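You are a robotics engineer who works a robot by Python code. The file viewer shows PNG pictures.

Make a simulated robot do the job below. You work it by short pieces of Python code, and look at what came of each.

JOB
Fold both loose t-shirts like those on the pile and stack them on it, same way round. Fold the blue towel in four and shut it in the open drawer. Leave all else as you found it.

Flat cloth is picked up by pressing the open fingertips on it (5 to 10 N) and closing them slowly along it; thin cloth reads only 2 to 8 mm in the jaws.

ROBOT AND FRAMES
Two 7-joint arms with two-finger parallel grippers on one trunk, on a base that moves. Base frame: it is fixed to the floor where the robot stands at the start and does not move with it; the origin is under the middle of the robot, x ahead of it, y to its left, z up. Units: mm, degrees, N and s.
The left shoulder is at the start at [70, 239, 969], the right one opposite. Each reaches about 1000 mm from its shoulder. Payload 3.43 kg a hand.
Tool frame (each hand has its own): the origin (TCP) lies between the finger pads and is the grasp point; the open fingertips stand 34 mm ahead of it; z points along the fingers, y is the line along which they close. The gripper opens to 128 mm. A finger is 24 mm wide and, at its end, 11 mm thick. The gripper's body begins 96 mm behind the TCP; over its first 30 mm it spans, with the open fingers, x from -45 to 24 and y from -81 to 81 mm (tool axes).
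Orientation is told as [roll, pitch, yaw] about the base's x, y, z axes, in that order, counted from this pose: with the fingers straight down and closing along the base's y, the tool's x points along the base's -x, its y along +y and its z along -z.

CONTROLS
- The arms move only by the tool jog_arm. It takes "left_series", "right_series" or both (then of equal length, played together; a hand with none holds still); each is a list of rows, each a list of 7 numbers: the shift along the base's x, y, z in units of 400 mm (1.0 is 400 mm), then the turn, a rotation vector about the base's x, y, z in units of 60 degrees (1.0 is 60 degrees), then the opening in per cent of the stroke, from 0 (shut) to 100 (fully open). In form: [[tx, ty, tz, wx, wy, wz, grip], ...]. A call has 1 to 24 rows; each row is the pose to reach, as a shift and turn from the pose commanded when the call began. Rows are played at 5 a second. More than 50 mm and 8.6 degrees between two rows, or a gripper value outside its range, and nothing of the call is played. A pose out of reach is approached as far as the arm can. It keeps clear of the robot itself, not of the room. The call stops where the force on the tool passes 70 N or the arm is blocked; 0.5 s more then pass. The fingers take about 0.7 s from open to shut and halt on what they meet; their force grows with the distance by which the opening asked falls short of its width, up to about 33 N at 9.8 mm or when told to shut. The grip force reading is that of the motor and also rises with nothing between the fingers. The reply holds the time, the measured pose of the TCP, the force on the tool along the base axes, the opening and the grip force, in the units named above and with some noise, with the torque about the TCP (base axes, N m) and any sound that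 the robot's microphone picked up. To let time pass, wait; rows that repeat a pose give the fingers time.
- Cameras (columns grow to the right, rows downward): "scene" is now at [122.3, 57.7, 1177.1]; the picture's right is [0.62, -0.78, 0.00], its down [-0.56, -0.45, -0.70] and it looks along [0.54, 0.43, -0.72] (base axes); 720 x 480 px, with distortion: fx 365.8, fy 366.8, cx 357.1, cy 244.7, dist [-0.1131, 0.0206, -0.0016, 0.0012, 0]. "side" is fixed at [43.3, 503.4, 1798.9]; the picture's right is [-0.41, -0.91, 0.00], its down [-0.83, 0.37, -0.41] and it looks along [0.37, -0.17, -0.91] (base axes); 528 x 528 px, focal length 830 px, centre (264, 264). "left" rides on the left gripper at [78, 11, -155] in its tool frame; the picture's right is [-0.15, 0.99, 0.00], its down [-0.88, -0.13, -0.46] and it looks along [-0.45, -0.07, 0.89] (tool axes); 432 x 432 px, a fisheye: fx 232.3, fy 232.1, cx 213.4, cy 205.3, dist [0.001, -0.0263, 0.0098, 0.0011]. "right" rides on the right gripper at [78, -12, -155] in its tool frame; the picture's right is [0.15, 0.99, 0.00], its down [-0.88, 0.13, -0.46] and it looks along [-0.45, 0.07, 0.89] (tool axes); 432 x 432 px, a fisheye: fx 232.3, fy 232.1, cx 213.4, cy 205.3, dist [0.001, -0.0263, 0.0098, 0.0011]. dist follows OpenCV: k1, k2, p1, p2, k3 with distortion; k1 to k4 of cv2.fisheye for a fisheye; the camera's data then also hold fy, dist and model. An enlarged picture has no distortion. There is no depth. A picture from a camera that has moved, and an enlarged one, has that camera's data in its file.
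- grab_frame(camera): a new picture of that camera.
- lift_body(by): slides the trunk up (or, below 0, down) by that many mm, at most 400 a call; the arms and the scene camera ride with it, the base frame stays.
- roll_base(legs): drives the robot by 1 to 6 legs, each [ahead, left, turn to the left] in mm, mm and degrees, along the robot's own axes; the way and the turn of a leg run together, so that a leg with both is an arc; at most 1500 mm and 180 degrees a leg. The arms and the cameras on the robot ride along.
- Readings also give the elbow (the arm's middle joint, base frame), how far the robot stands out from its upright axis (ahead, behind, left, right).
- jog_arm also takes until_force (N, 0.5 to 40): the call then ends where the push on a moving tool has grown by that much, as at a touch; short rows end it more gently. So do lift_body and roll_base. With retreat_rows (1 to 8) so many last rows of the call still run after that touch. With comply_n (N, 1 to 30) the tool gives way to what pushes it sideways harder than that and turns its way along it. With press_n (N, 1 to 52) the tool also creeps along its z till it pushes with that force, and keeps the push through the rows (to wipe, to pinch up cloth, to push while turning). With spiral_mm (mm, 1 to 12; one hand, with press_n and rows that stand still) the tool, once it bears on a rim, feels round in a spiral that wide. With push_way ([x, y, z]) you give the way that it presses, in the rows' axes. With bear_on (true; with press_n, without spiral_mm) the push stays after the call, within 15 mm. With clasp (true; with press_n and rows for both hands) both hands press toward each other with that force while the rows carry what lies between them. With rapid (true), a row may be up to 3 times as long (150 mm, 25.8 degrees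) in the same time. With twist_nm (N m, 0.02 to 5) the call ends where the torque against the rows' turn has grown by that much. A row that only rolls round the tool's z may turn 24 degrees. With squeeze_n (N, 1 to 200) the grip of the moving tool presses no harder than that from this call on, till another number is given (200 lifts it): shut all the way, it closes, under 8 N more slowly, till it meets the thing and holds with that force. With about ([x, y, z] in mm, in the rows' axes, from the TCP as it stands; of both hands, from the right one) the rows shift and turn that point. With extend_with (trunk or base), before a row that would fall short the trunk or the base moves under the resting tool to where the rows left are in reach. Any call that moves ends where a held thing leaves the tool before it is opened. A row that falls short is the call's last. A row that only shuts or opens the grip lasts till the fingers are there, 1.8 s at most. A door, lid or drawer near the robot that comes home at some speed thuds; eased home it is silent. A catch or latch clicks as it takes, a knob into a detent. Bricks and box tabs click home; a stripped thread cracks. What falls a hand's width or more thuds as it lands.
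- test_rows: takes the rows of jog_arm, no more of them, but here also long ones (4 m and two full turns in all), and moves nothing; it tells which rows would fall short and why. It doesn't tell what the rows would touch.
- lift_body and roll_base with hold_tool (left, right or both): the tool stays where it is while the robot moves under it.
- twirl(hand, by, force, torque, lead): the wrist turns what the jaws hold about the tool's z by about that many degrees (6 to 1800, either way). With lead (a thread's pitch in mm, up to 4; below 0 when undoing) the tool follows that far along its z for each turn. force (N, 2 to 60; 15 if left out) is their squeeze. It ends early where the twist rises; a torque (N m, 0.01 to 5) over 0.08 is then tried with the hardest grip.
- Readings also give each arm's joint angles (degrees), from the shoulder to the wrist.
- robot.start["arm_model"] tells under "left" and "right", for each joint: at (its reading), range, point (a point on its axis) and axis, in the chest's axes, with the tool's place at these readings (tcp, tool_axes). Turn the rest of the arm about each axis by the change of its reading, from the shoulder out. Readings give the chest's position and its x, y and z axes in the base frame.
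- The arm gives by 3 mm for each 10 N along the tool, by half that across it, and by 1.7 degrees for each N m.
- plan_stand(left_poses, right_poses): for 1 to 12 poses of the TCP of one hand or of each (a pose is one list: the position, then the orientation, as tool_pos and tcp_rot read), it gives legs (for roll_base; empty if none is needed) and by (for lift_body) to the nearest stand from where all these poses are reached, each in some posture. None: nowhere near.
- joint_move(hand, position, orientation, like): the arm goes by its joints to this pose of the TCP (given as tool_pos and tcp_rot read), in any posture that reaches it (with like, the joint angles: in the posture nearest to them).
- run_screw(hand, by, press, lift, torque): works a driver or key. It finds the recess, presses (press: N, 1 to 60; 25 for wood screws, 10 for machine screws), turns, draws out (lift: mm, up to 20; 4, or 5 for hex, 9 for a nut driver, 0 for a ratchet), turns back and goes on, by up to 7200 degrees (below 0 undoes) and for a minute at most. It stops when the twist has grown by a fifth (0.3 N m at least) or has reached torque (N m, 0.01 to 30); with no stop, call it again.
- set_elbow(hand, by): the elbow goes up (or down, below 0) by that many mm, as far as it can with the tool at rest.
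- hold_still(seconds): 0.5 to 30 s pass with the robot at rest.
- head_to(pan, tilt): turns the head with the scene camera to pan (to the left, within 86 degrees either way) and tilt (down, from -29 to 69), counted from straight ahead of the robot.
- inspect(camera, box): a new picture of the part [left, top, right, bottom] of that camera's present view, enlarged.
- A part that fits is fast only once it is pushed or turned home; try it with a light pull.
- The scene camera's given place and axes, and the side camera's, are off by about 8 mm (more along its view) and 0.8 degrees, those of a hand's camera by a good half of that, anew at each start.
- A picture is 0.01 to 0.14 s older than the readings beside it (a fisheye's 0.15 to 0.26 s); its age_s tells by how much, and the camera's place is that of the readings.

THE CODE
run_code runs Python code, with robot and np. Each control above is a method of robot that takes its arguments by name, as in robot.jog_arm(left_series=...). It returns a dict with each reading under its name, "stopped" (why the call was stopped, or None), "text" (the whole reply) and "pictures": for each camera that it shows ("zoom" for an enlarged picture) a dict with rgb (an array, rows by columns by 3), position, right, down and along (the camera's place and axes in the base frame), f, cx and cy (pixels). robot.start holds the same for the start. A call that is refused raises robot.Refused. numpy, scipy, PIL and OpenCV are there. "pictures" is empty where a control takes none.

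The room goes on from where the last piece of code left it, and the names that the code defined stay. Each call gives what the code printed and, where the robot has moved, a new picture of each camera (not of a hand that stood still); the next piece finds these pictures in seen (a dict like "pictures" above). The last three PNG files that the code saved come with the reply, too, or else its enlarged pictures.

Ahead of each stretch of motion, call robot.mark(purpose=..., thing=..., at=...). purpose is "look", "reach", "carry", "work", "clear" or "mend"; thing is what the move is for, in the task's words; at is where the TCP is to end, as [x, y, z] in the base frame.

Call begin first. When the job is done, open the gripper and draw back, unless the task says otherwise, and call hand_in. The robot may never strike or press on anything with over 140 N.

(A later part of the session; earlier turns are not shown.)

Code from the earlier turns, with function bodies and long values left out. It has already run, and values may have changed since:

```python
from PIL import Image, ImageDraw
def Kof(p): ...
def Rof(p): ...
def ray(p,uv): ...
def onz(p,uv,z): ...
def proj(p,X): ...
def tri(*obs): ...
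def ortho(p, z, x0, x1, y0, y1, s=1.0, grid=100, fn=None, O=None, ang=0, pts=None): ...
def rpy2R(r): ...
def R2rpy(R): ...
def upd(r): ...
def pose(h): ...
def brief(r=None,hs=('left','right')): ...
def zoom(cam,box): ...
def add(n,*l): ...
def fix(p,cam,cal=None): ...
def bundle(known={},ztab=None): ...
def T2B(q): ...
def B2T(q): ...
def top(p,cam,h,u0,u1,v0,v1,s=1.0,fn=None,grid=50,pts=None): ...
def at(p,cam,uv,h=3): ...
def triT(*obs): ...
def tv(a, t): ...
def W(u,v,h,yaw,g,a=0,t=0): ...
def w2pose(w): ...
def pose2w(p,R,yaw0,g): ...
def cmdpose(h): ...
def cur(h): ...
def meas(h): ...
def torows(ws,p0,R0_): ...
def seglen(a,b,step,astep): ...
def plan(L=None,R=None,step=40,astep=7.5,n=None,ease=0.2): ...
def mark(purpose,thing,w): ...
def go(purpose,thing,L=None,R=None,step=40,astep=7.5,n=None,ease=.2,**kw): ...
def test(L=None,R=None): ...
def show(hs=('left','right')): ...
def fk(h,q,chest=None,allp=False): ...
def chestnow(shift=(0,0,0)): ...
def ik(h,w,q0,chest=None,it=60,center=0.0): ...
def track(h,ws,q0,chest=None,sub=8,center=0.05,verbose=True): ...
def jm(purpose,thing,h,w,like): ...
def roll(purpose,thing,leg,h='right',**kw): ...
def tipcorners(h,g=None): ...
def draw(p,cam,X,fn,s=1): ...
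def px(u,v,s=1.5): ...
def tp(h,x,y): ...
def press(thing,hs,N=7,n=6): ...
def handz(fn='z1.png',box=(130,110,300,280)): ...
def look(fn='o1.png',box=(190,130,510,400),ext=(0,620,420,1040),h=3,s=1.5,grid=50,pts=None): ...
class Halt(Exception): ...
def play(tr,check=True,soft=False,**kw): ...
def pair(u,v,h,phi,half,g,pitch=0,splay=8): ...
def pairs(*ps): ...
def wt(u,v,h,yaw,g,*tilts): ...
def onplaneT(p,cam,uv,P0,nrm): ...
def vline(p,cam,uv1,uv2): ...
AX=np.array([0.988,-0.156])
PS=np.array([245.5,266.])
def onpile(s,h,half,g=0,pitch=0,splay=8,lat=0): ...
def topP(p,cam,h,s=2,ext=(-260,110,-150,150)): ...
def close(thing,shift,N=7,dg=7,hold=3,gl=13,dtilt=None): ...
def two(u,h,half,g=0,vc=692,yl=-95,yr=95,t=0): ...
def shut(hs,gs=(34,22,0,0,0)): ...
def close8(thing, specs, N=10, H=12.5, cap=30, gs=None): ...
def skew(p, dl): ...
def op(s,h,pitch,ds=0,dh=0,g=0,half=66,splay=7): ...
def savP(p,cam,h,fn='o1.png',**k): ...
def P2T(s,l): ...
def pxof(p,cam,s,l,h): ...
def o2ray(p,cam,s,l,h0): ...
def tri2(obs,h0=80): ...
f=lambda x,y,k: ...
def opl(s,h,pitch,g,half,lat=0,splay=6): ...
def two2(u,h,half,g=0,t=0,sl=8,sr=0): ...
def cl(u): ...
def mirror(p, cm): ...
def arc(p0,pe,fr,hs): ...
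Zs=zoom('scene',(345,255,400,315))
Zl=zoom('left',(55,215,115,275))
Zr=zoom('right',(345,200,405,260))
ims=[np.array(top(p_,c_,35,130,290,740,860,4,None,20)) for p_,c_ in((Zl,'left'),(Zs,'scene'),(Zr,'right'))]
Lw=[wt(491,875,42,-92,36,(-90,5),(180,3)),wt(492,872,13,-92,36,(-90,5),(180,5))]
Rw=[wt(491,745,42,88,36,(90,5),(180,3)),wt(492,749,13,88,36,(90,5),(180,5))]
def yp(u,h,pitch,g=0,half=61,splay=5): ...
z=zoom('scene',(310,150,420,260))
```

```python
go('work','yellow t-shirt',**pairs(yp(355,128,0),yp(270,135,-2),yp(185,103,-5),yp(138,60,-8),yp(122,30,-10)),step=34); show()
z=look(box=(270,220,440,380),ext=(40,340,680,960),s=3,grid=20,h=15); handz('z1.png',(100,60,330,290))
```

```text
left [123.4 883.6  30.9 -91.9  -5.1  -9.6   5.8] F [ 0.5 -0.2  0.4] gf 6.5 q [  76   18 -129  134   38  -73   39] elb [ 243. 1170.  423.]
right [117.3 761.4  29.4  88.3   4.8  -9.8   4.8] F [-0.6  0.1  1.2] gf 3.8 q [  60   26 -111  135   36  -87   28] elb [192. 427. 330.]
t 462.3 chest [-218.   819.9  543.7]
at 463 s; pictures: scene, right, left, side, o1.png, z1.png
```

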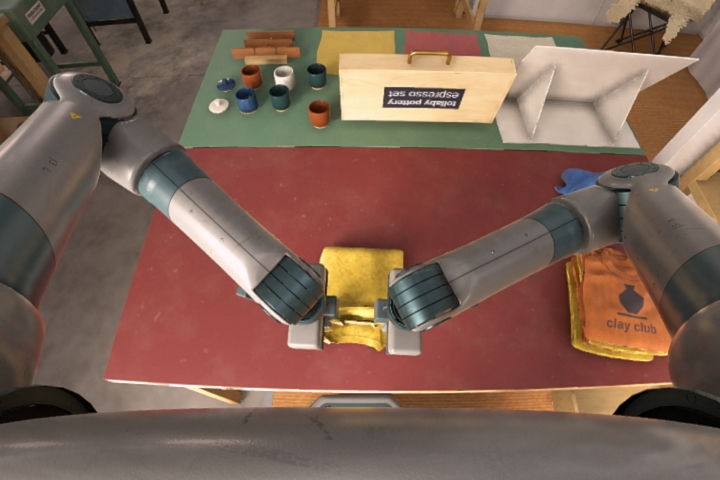

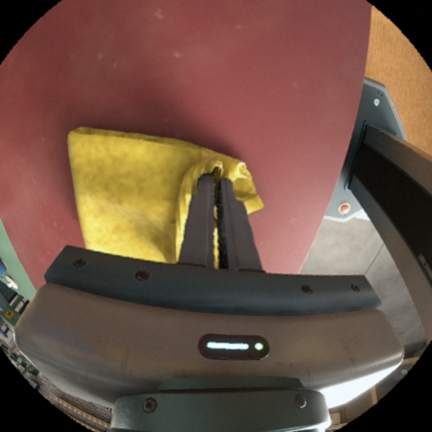

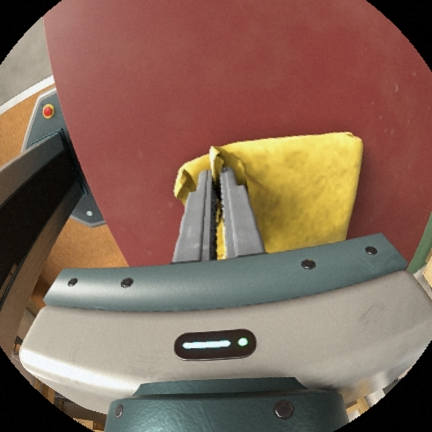

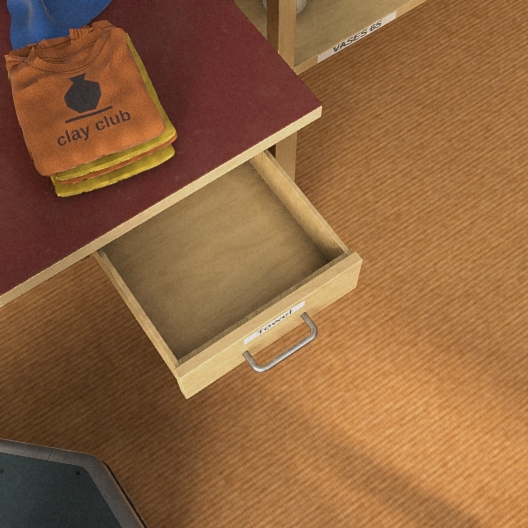

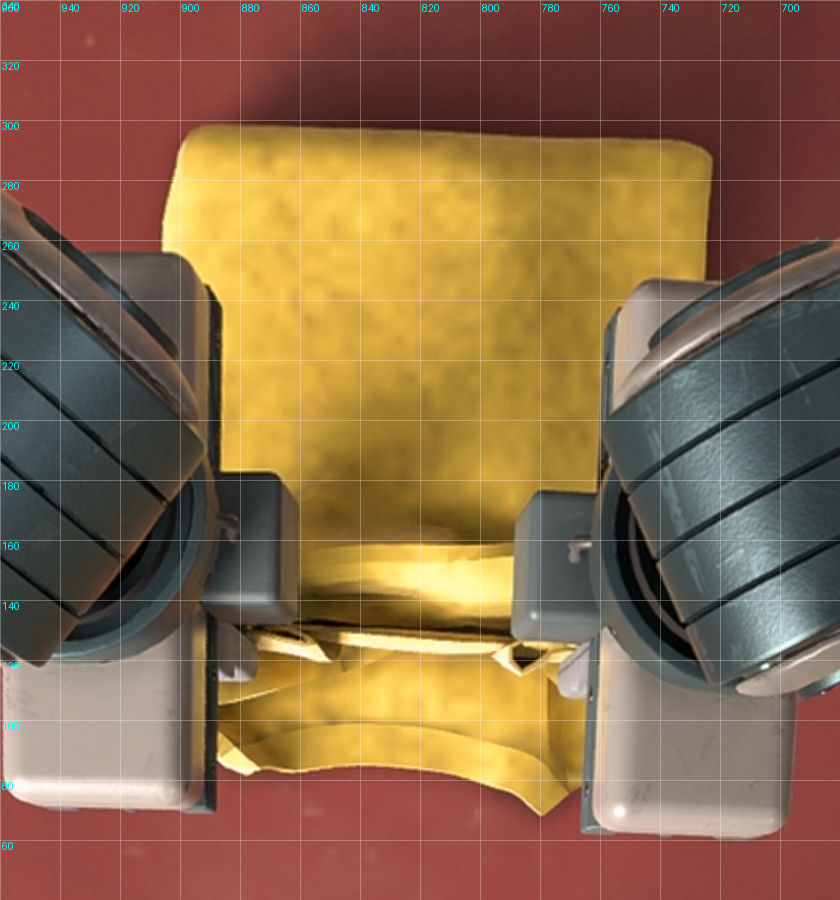

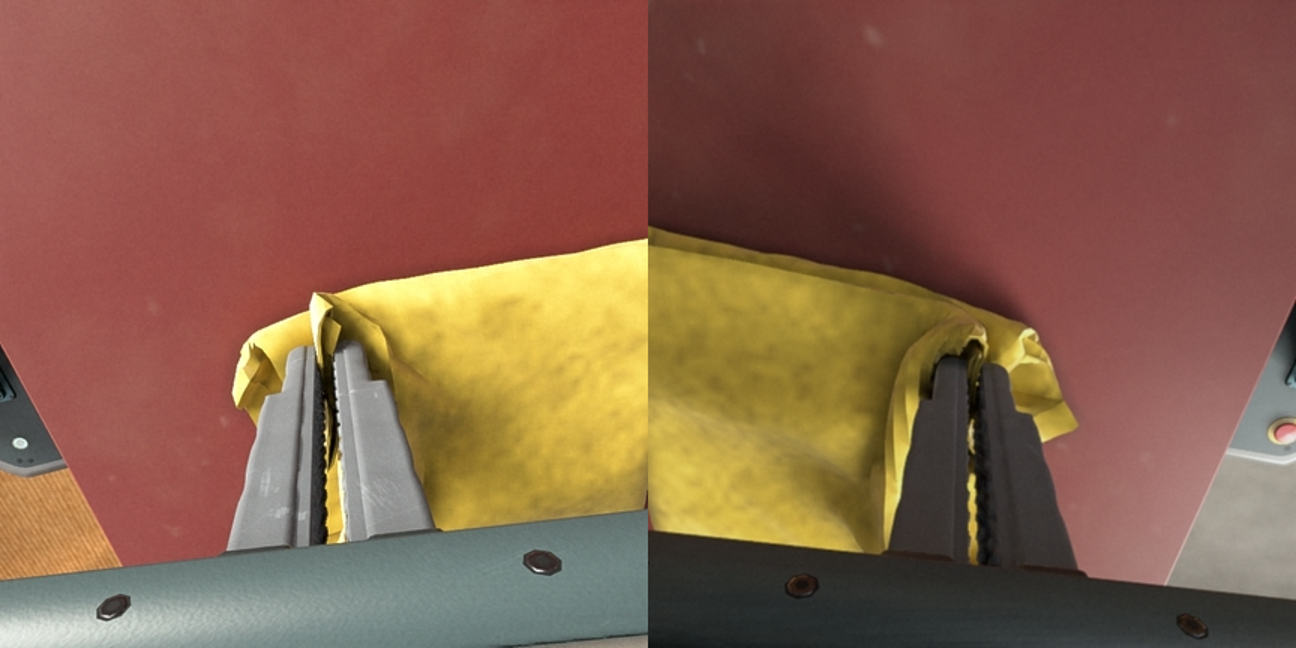

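```python
def yq(u,h,pitch,g=0,dl=0):
    l,r=yp(u,h,pitch,g); l=l.copy(); l[0]+=dl; return l,r
go('work','yellow t-shirt',**pairs(yq(111,22,-20,0,-1),yq(109,22,-20,16,-1),yq(98,26,-16,20,-1),yq(90,52,-10,34,-1),yq(100,62,-11,44,-1)),step=16); show()
z=look(box=(270,220,440,380),ext=(40,340,680,960),s=3,grid=20,h=15); handz('z1.png',(120,80,330,290))
hl=zoom('left',[130,90,320,280]); hr=zoom('right',[115,90,305,280])
Image.fromarray(np.concatenate([np.array(top(hl,'left',12,50,190,840,940,5,None,10)),np.array(top(hr,'right',12,50,190,710,810,5,None,10))],1)).save('o2.png')
```

```text
left [100.7 884.2  62.2 -92.   -5.1 -10.9  43.5] F [ 0.3  1.  -0.1] gf 0.1 q [  74   18 -124  140   38  -83   40] elb [ 236. 1176.  406.]
right [ 98.2 763.3  61.9  87.9   4.5 -10.9  44.5] F [-1.  -0.   0.4] gf 0.0 q [  60   24 -110  140   37  -94   33] elb [198. 442. 330.]
t 465.7 chest [-218.2  820.   543.7]
at 466 s; pictures: scene, right, left, side, o1.png, z1.png, o2.png
```

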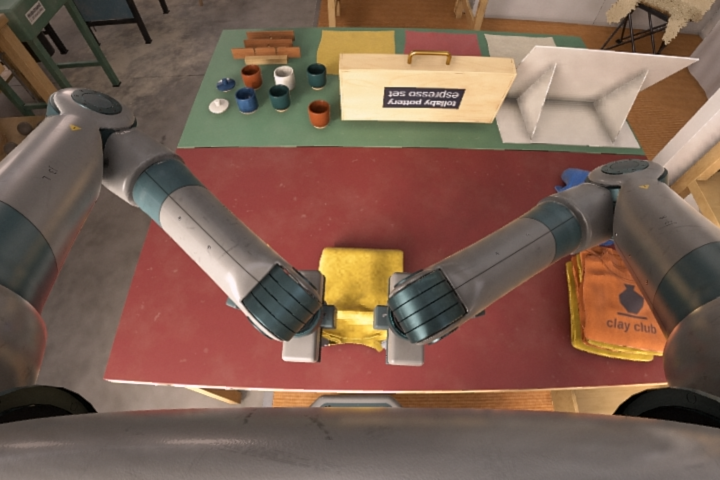

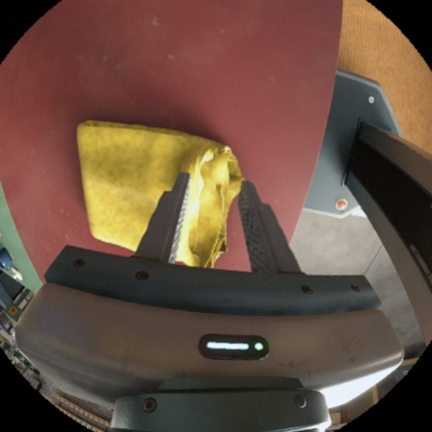

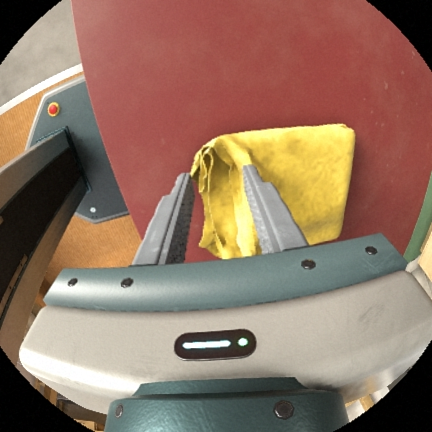

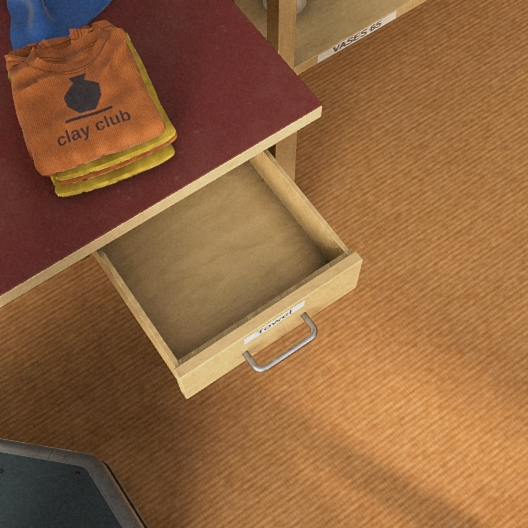

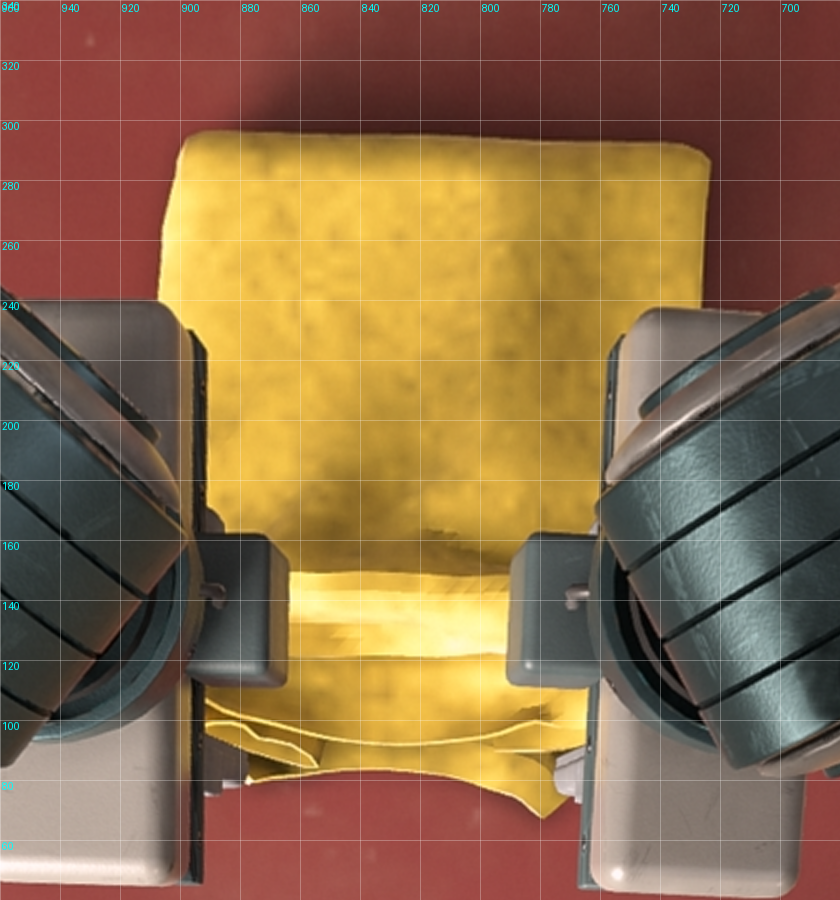

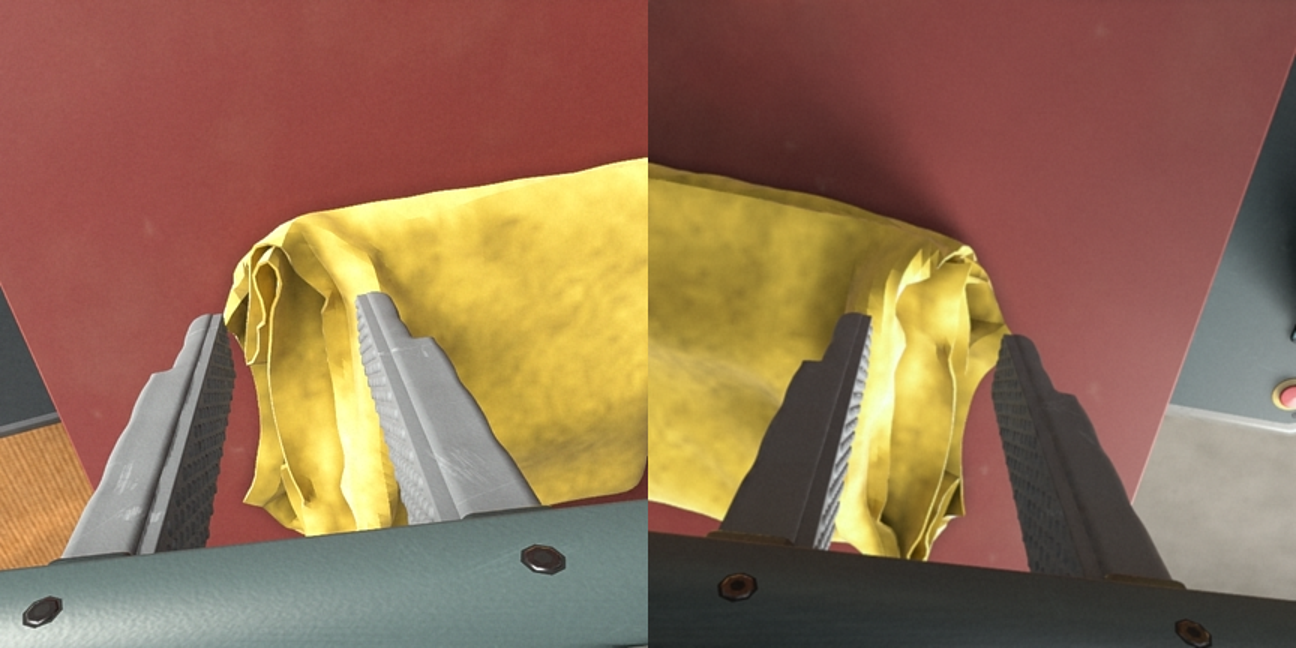

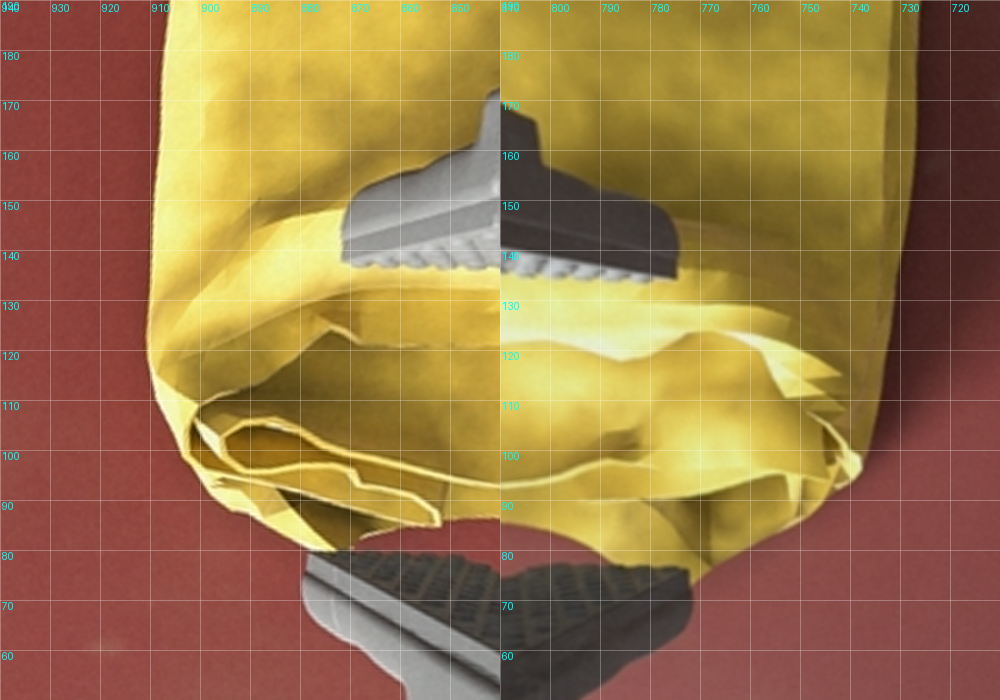

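```python
def nk(nl,nr,g,hfar,t):  # near inner faces at nl/nr, far fingertip at height hfar
    hc=hfar-g/2*np.sin(np.radians(t)); du=g/2*np.cos(np.radians(t))
    return wt(nl+du,884,hc,-92,g,(-90,3),(0,t)),wt(nr+du,763,hc,88,g,(90,3),(0,t))
go('reach','yellow t-shirt',**pairs(nk(76,71,84,55,10),nk(75,70,86,23,10),nk(75,70,68,21,11),nk(75,69,52,18,12),nk(75,69,52,14,12)),step=14,n=14)
press('yellow t-shirt',('left','right'),N=10,n=5); show()
handz('z1.png',(130,100,300,270))
hl=zoom('left',[130,90,320,280]); hr=zoom('right',[115,90,305,280])
Image.fromarray(np.concatenate([np.array(top(hl,'left',8,50,190,840,940,5,None,10)),np.array(top(hr,'right',8,50,190,710,810,5,None,10))],1)).save('o2.png')
```

```text
left [100.3 883.    8.3 -92.1  -2.5 -11.6  52.2] F [ 0.2  1.9 10.4] gf 0.1 q [  69   16 -127  133   34  -82   39] elb [ 227. 1160.  371.]
right [ 95.  762.5   8.3  87.8   2.6 -11.6  51.5] F [-0.4 -1.6  8.9] gf 0.1 q [  56   23 -114  134   31  -92   31] elb [182. 447. 303.]
t 470.3 chest [-219.3  819.8  543.6]
at 471 s; pictures: scene, right, left, side, z1.png, o2.png
```

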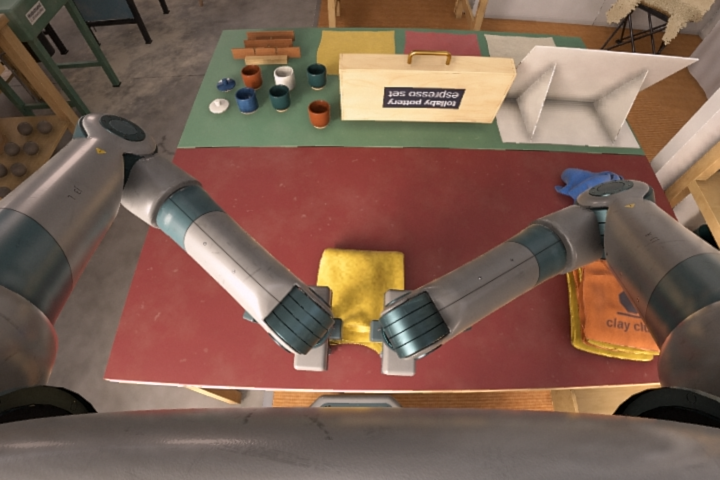

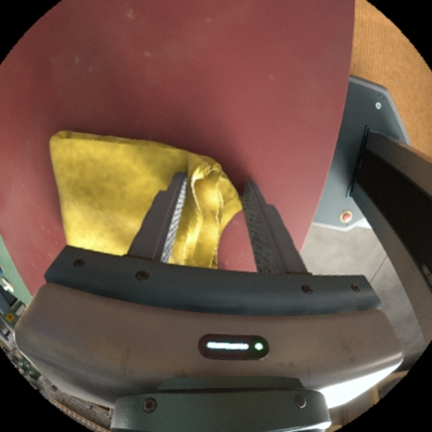

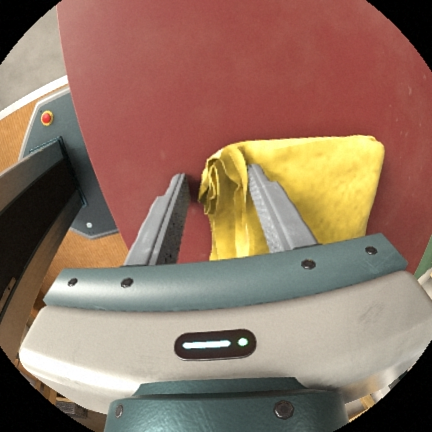

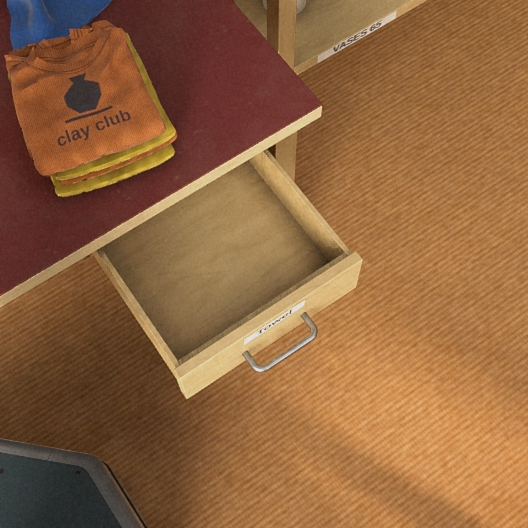

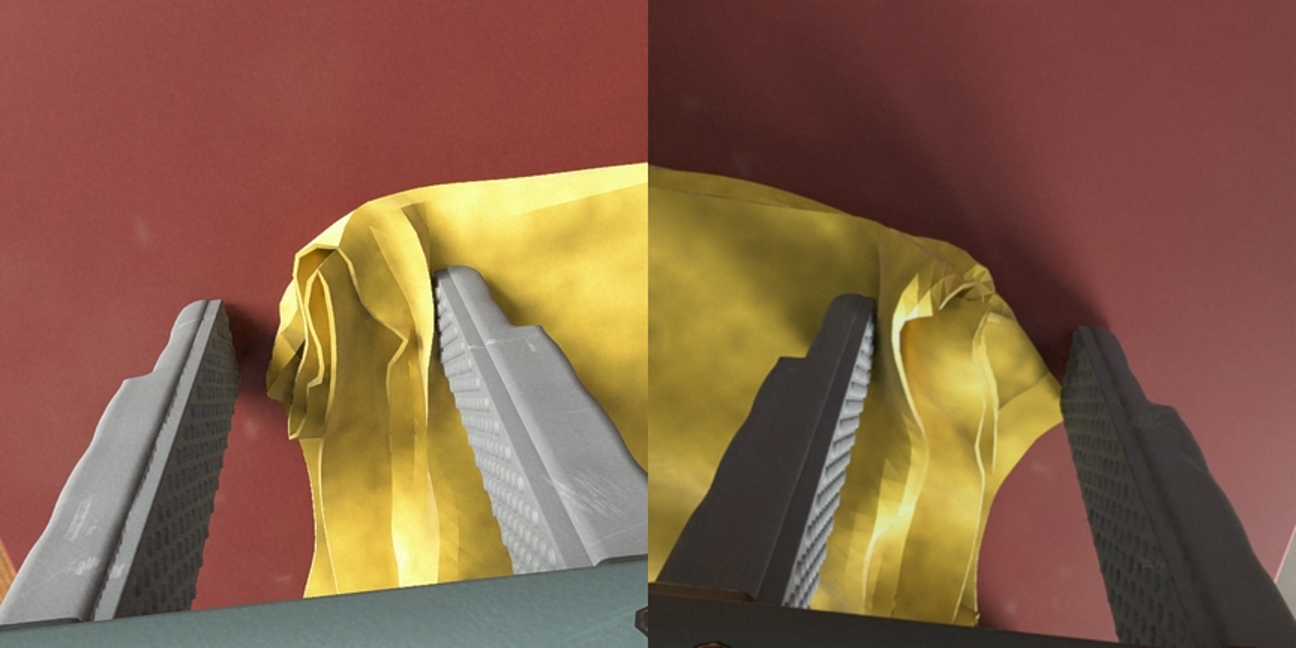

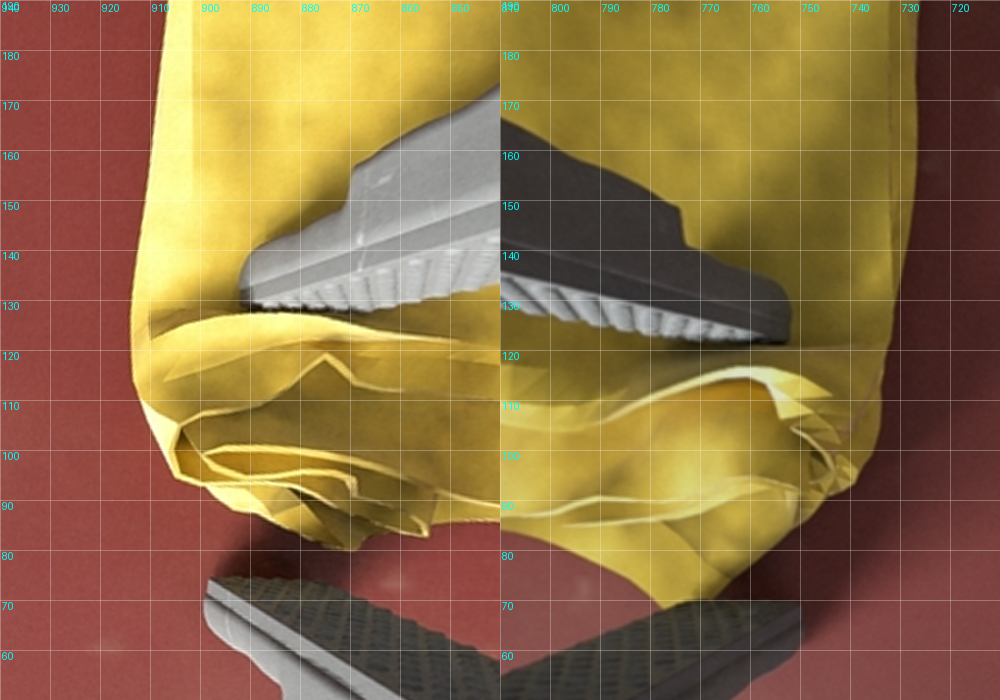

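```python
test(L=np.array([wt(121,883,8,-92,0,(-90,3),(0,30))]),R=np.array([wt(116,762,8,88,0,(90,3),(0,30))]))
close8('yellow t-shirt',{'left':(1,0),'right':(1,0)},N=11,H=13.8,gs=[52,45,38,31,24,17,0,0]); show()
go('carry','yellow t-shirt',L=[wt(134,884,65,-92,0,(-90,4),(0,15))],R=[wt(130,762,65,88,0,(90,4),(0,15))],step=20)
show(); handz(box=(100,90,330,320)); z=zoom('scene',(285,230,435,380)); Image.fromarray(z['rgb']).resize((1080,723),Image.BICUBIC).save('s1.png')
```

```text
TEST: every row is in reach
left [121.4 882.5   9.  -91.8  -2.6 -30.4   8. ] F [-1.8  1.9  5. ] gf 27.0 q [  63   12 -133  134   14 -101   46] elb [ 209. 1129.  324.]
right [115.5 763.2   9.3  87.9   3.  -30.6   7.5] F [-3.4  0.7  5.9] gf 25.4 q [  52   19 -122  134    7 -105   36] elb [166. 471. 269.]
t 475.5 chest [-219.5  819.9  543.5]
left [133.8 883.8  65.4 -92.1  -4.2 -15.    7.5] F [-0.1  0.3 -0.6] gf 25.8 q [  74   19 -123  138   36  -84   38] elb [ 238. 1177.  413.]
right [130.  761.9  66.7  87.9   4.2 -14.8   7. ] F [-1.   0.8  0.6] gf 24.2 q [  61   25 -109  139   35  -95   30] elb [200. 435. 337.]
t 477.0 chest [-218.2  819.9  544.8]
at 478 s; pictures: scene, right, left, side, z1.png, s1.png
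```

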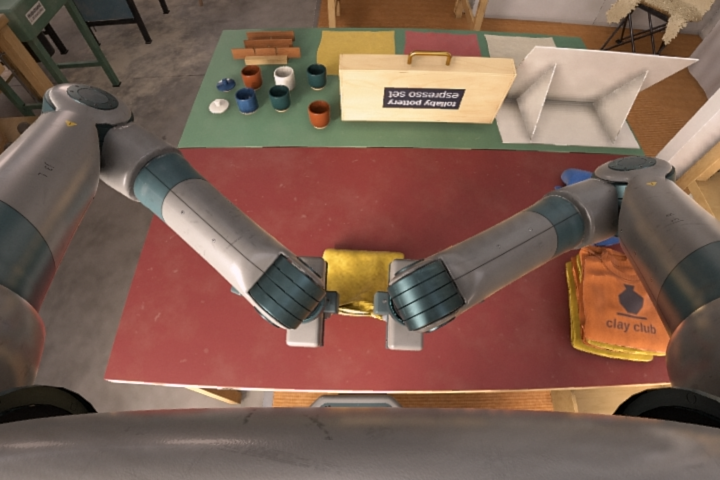

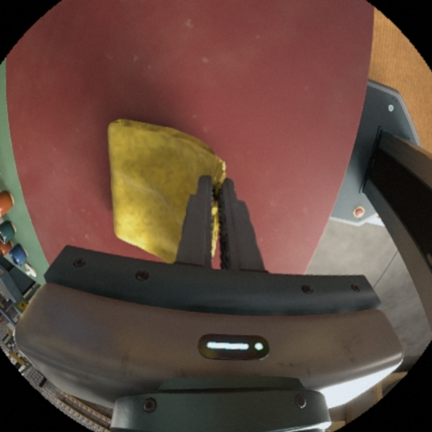

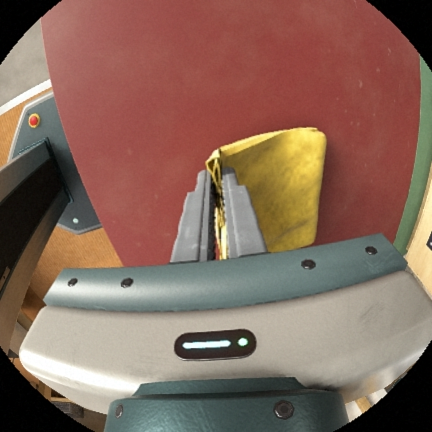

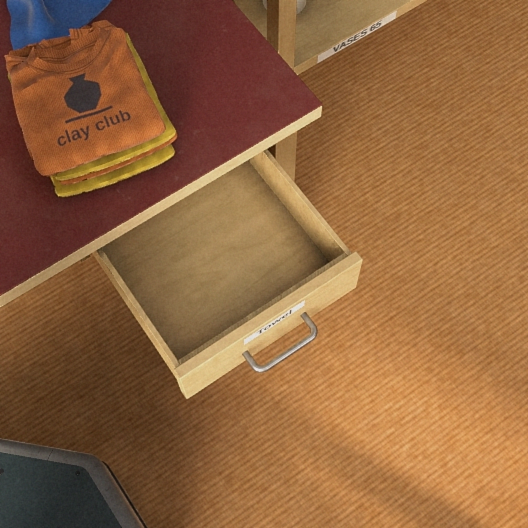

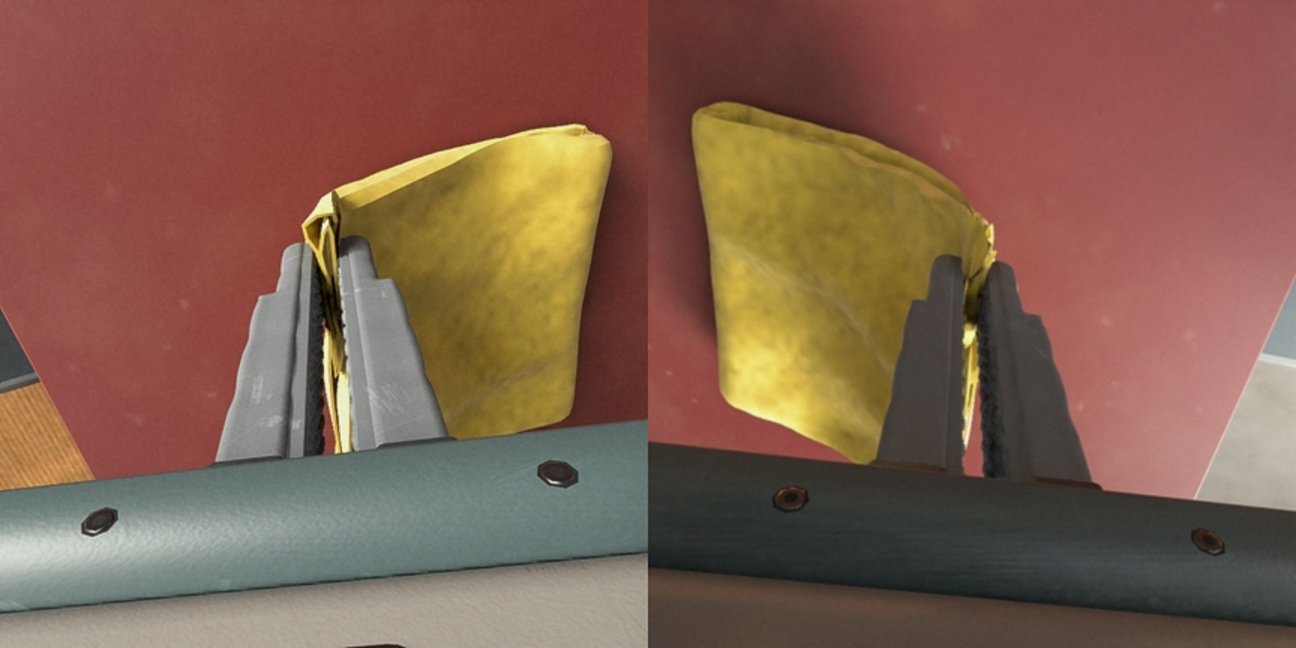

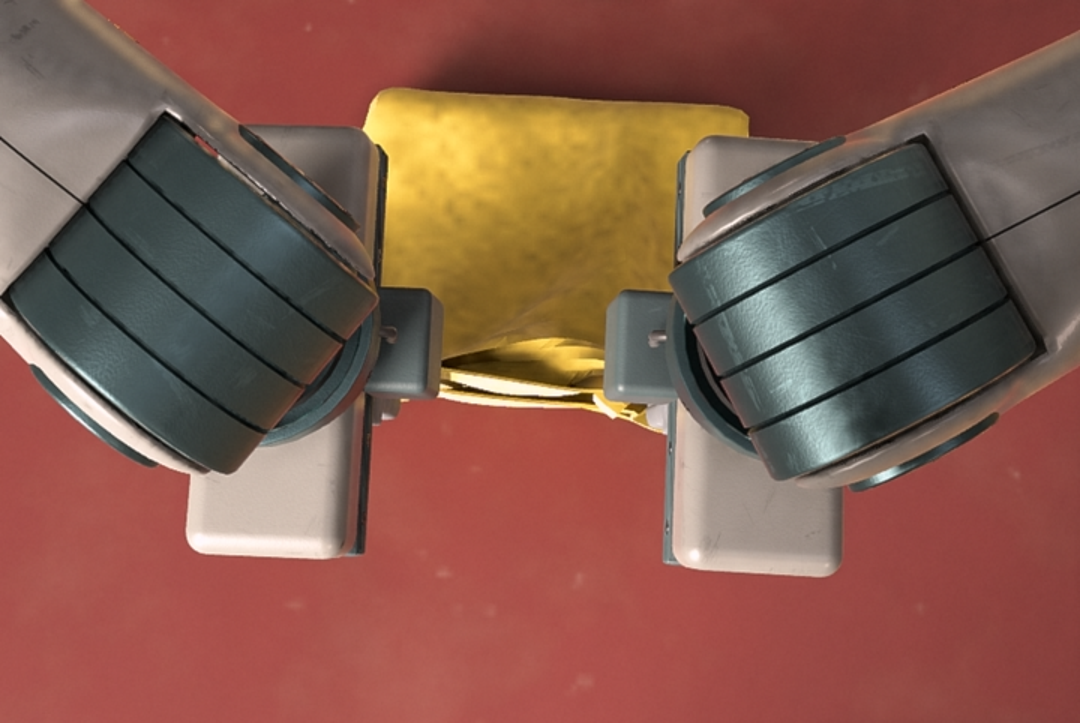

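```python
p1=pair(180,822,150,88,61,0,pitch=-3,splay=5)
p2=pair(230,812,245,86,61,0,pitch=8,splay=6)
p3=pair(212,795,305,83,61,0,pitch=14,splay=7)
go('carry','yellow t-shirt',**pairs(p1,p2,p3),step=35)
show()
roll('carry','yellow t-shirt',[-123,-484,-0.9])
show()
z=zoom('scene',(290,160,450,320)); Image.fromarray(z['rgb']).resize((1080,723),Image.BICUBIC).save('s1.png')
handz(box=(120,70,320,270))
```

```text
left [219.6 855.9 304.9 -97.1  -5.4  14.8   7.5] F [-0.  -0.2 -0.4] gf 25.8 q [ 101   24 -100  115  112  -77  -12] elb [ 240. 1213.  610.]
right [204.8 734.1 305.6  83.    8.6  13.1   7. ] F [ 0.  -0.5 -0.1] gf 24.2 q [ 86  36 -81 124 104 -89   6] elb [219. 361. 520.]
t 480.5 chest [-216.9  820.   544.8]
left [101.2 358.1 304.9 -97.9  -5.2  14.9   7.5] F [ 0.  -0.5  0.3] gf 25.4 q [ 101   24 -100  115  112  -77  -12] elb [127. 716. 610.]
right [ 84.4 236.6 305.8  82.1   8.8  12.9   7. ] F [-0.5 -0.4  0.1] gf 24.3 q [ 86  36 -81 124 104 -89   6] elb [  93. -136.  520.]
t 484.0 chest [-336.1  328.7  544.8]
at 484 s; pictures: scene, right, left, side, s1.png, z1.png
```

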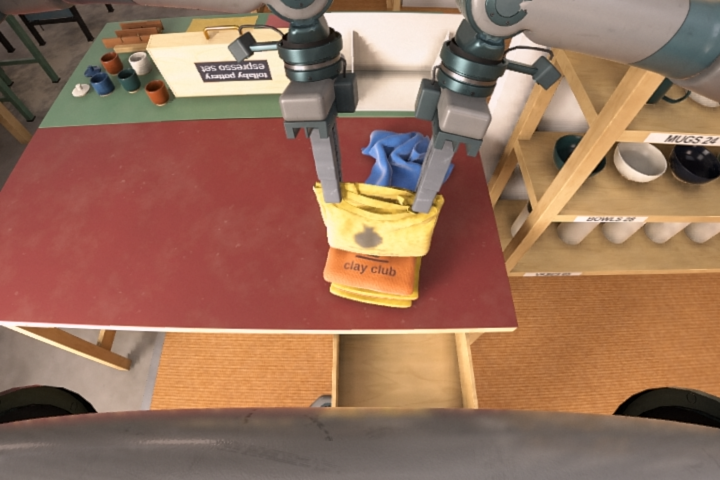

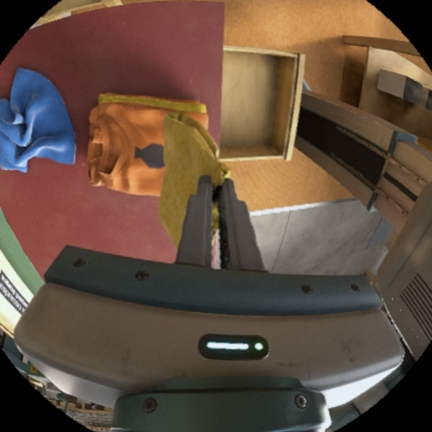

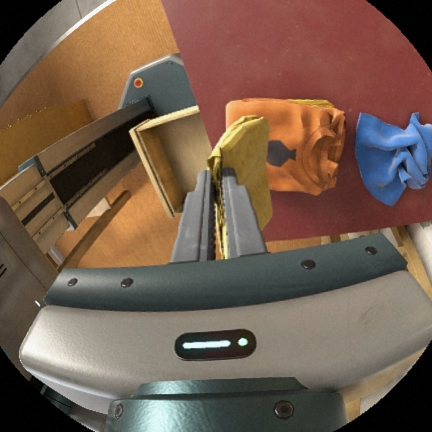

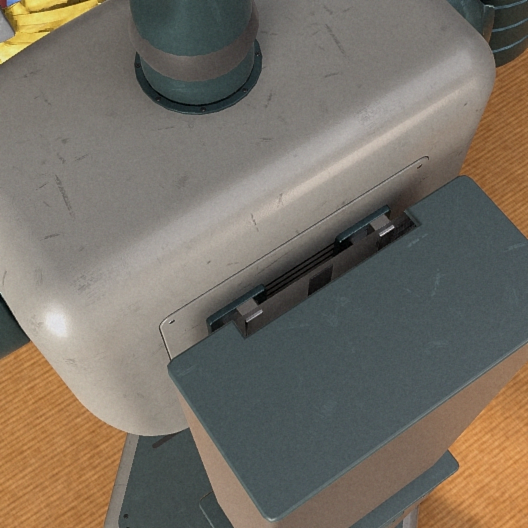

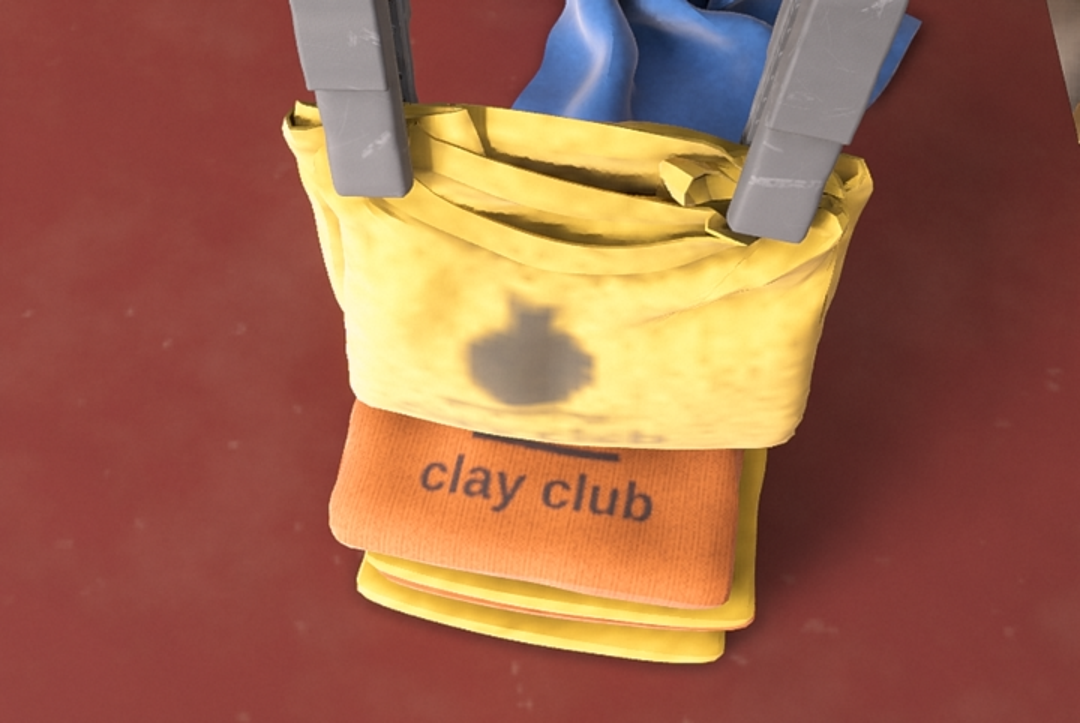

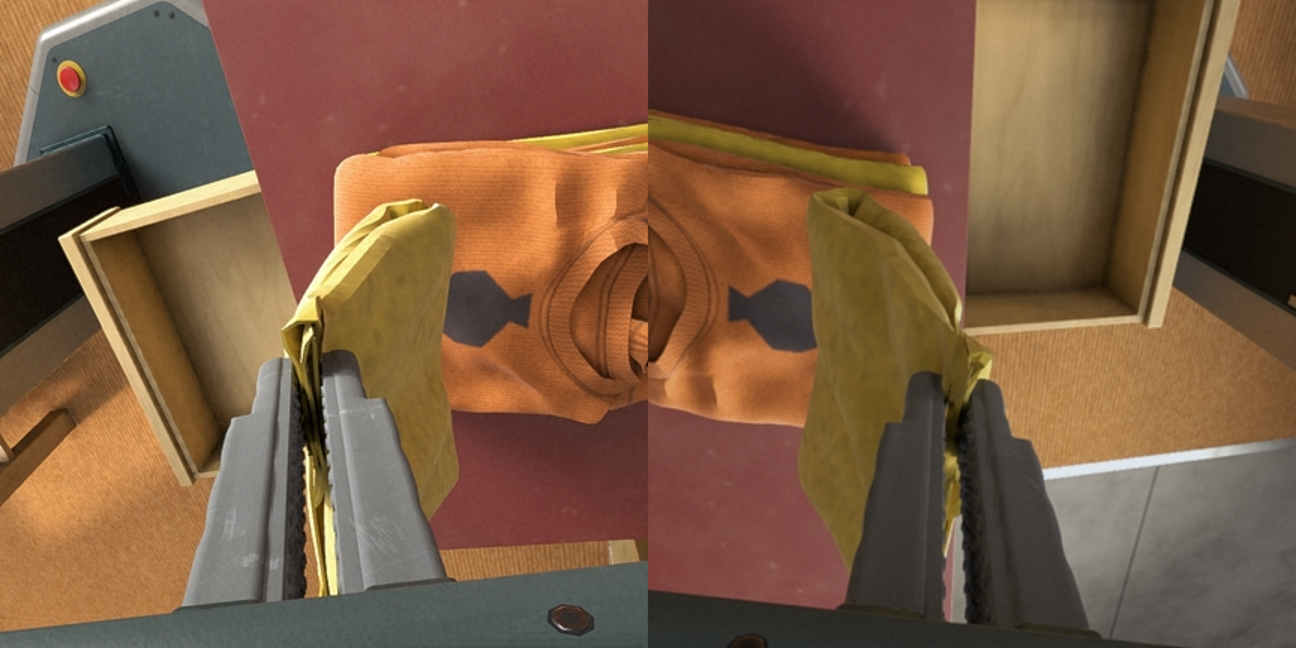

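```python
a_=triT((seen['scene'],'scene',(329,246)),(seen['left'],'left',(250,117))); b_=triT((seen['scene'],'scene',(427,255)),(seen['right'],'right',(178,112)))
print(a_,b_)
def toP(x): r=np.array(x[:2])-PS; return np.round([r@AX,r@np.array([0.156,0.988]),x[2]],1)
print(toP(a_[0]),toP(b_[0]),toP(meas('left')),toP(meas('right')))
```

```text
(array([116.2, 375.7, 138. ]), [4.0, 4.0]) (array([ 98.5, 202. , 135.6]), [3.5, 3.5])
[-144.9   88.2  138. ] [-135.3  -86.2  135.6] [-156.9   68.5  304.9] [-154.6  -54.1  305.8]
at 484 s; pictures: none, as the robot has not moved
```

```python
def oy(s,h,pitch,g=0,half=61,splay=7,lat=8): return onpile(s,h,half,g,pitch,splay,lat)
ps=[oy(-212,292,16),oy(-222,252,16),oy(-172,249,14),oy(-114,222,16),oy(-63,169,22),oy(-32,117,28),oy(-23,98,30)]
go('carry','yellow t-shirt',**pairs(*ps),step=22)
show()
z=zoom('scene',(290,160,470,320)); Image.fromarray(z['rgb']).save('s1.png')
savP(z,'scene',100)
handz(box=(80,60,350,330))
```

```text
left [233.4 338.5  98.  -99.   -2.3  30.7   7.5] F [-0.4 -1.4  2.1] gf 25.8 q [  78    6 -105   57  114  -88  -51] elb [148. 581. 445.]
right [214.6 217.9  98.2  81.   11.5  28.4   7. ] F [-1.4 -1.1  0.5] gf 23.3 q [ 70  26 -88  75 103 -89 -34] elb [103. -66. 402.]
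t 489.2 chest [-335.   329.2  544.3]
at 490 s; pictures: scene, right, left, side, s1.png, o1.png, z1.png
```

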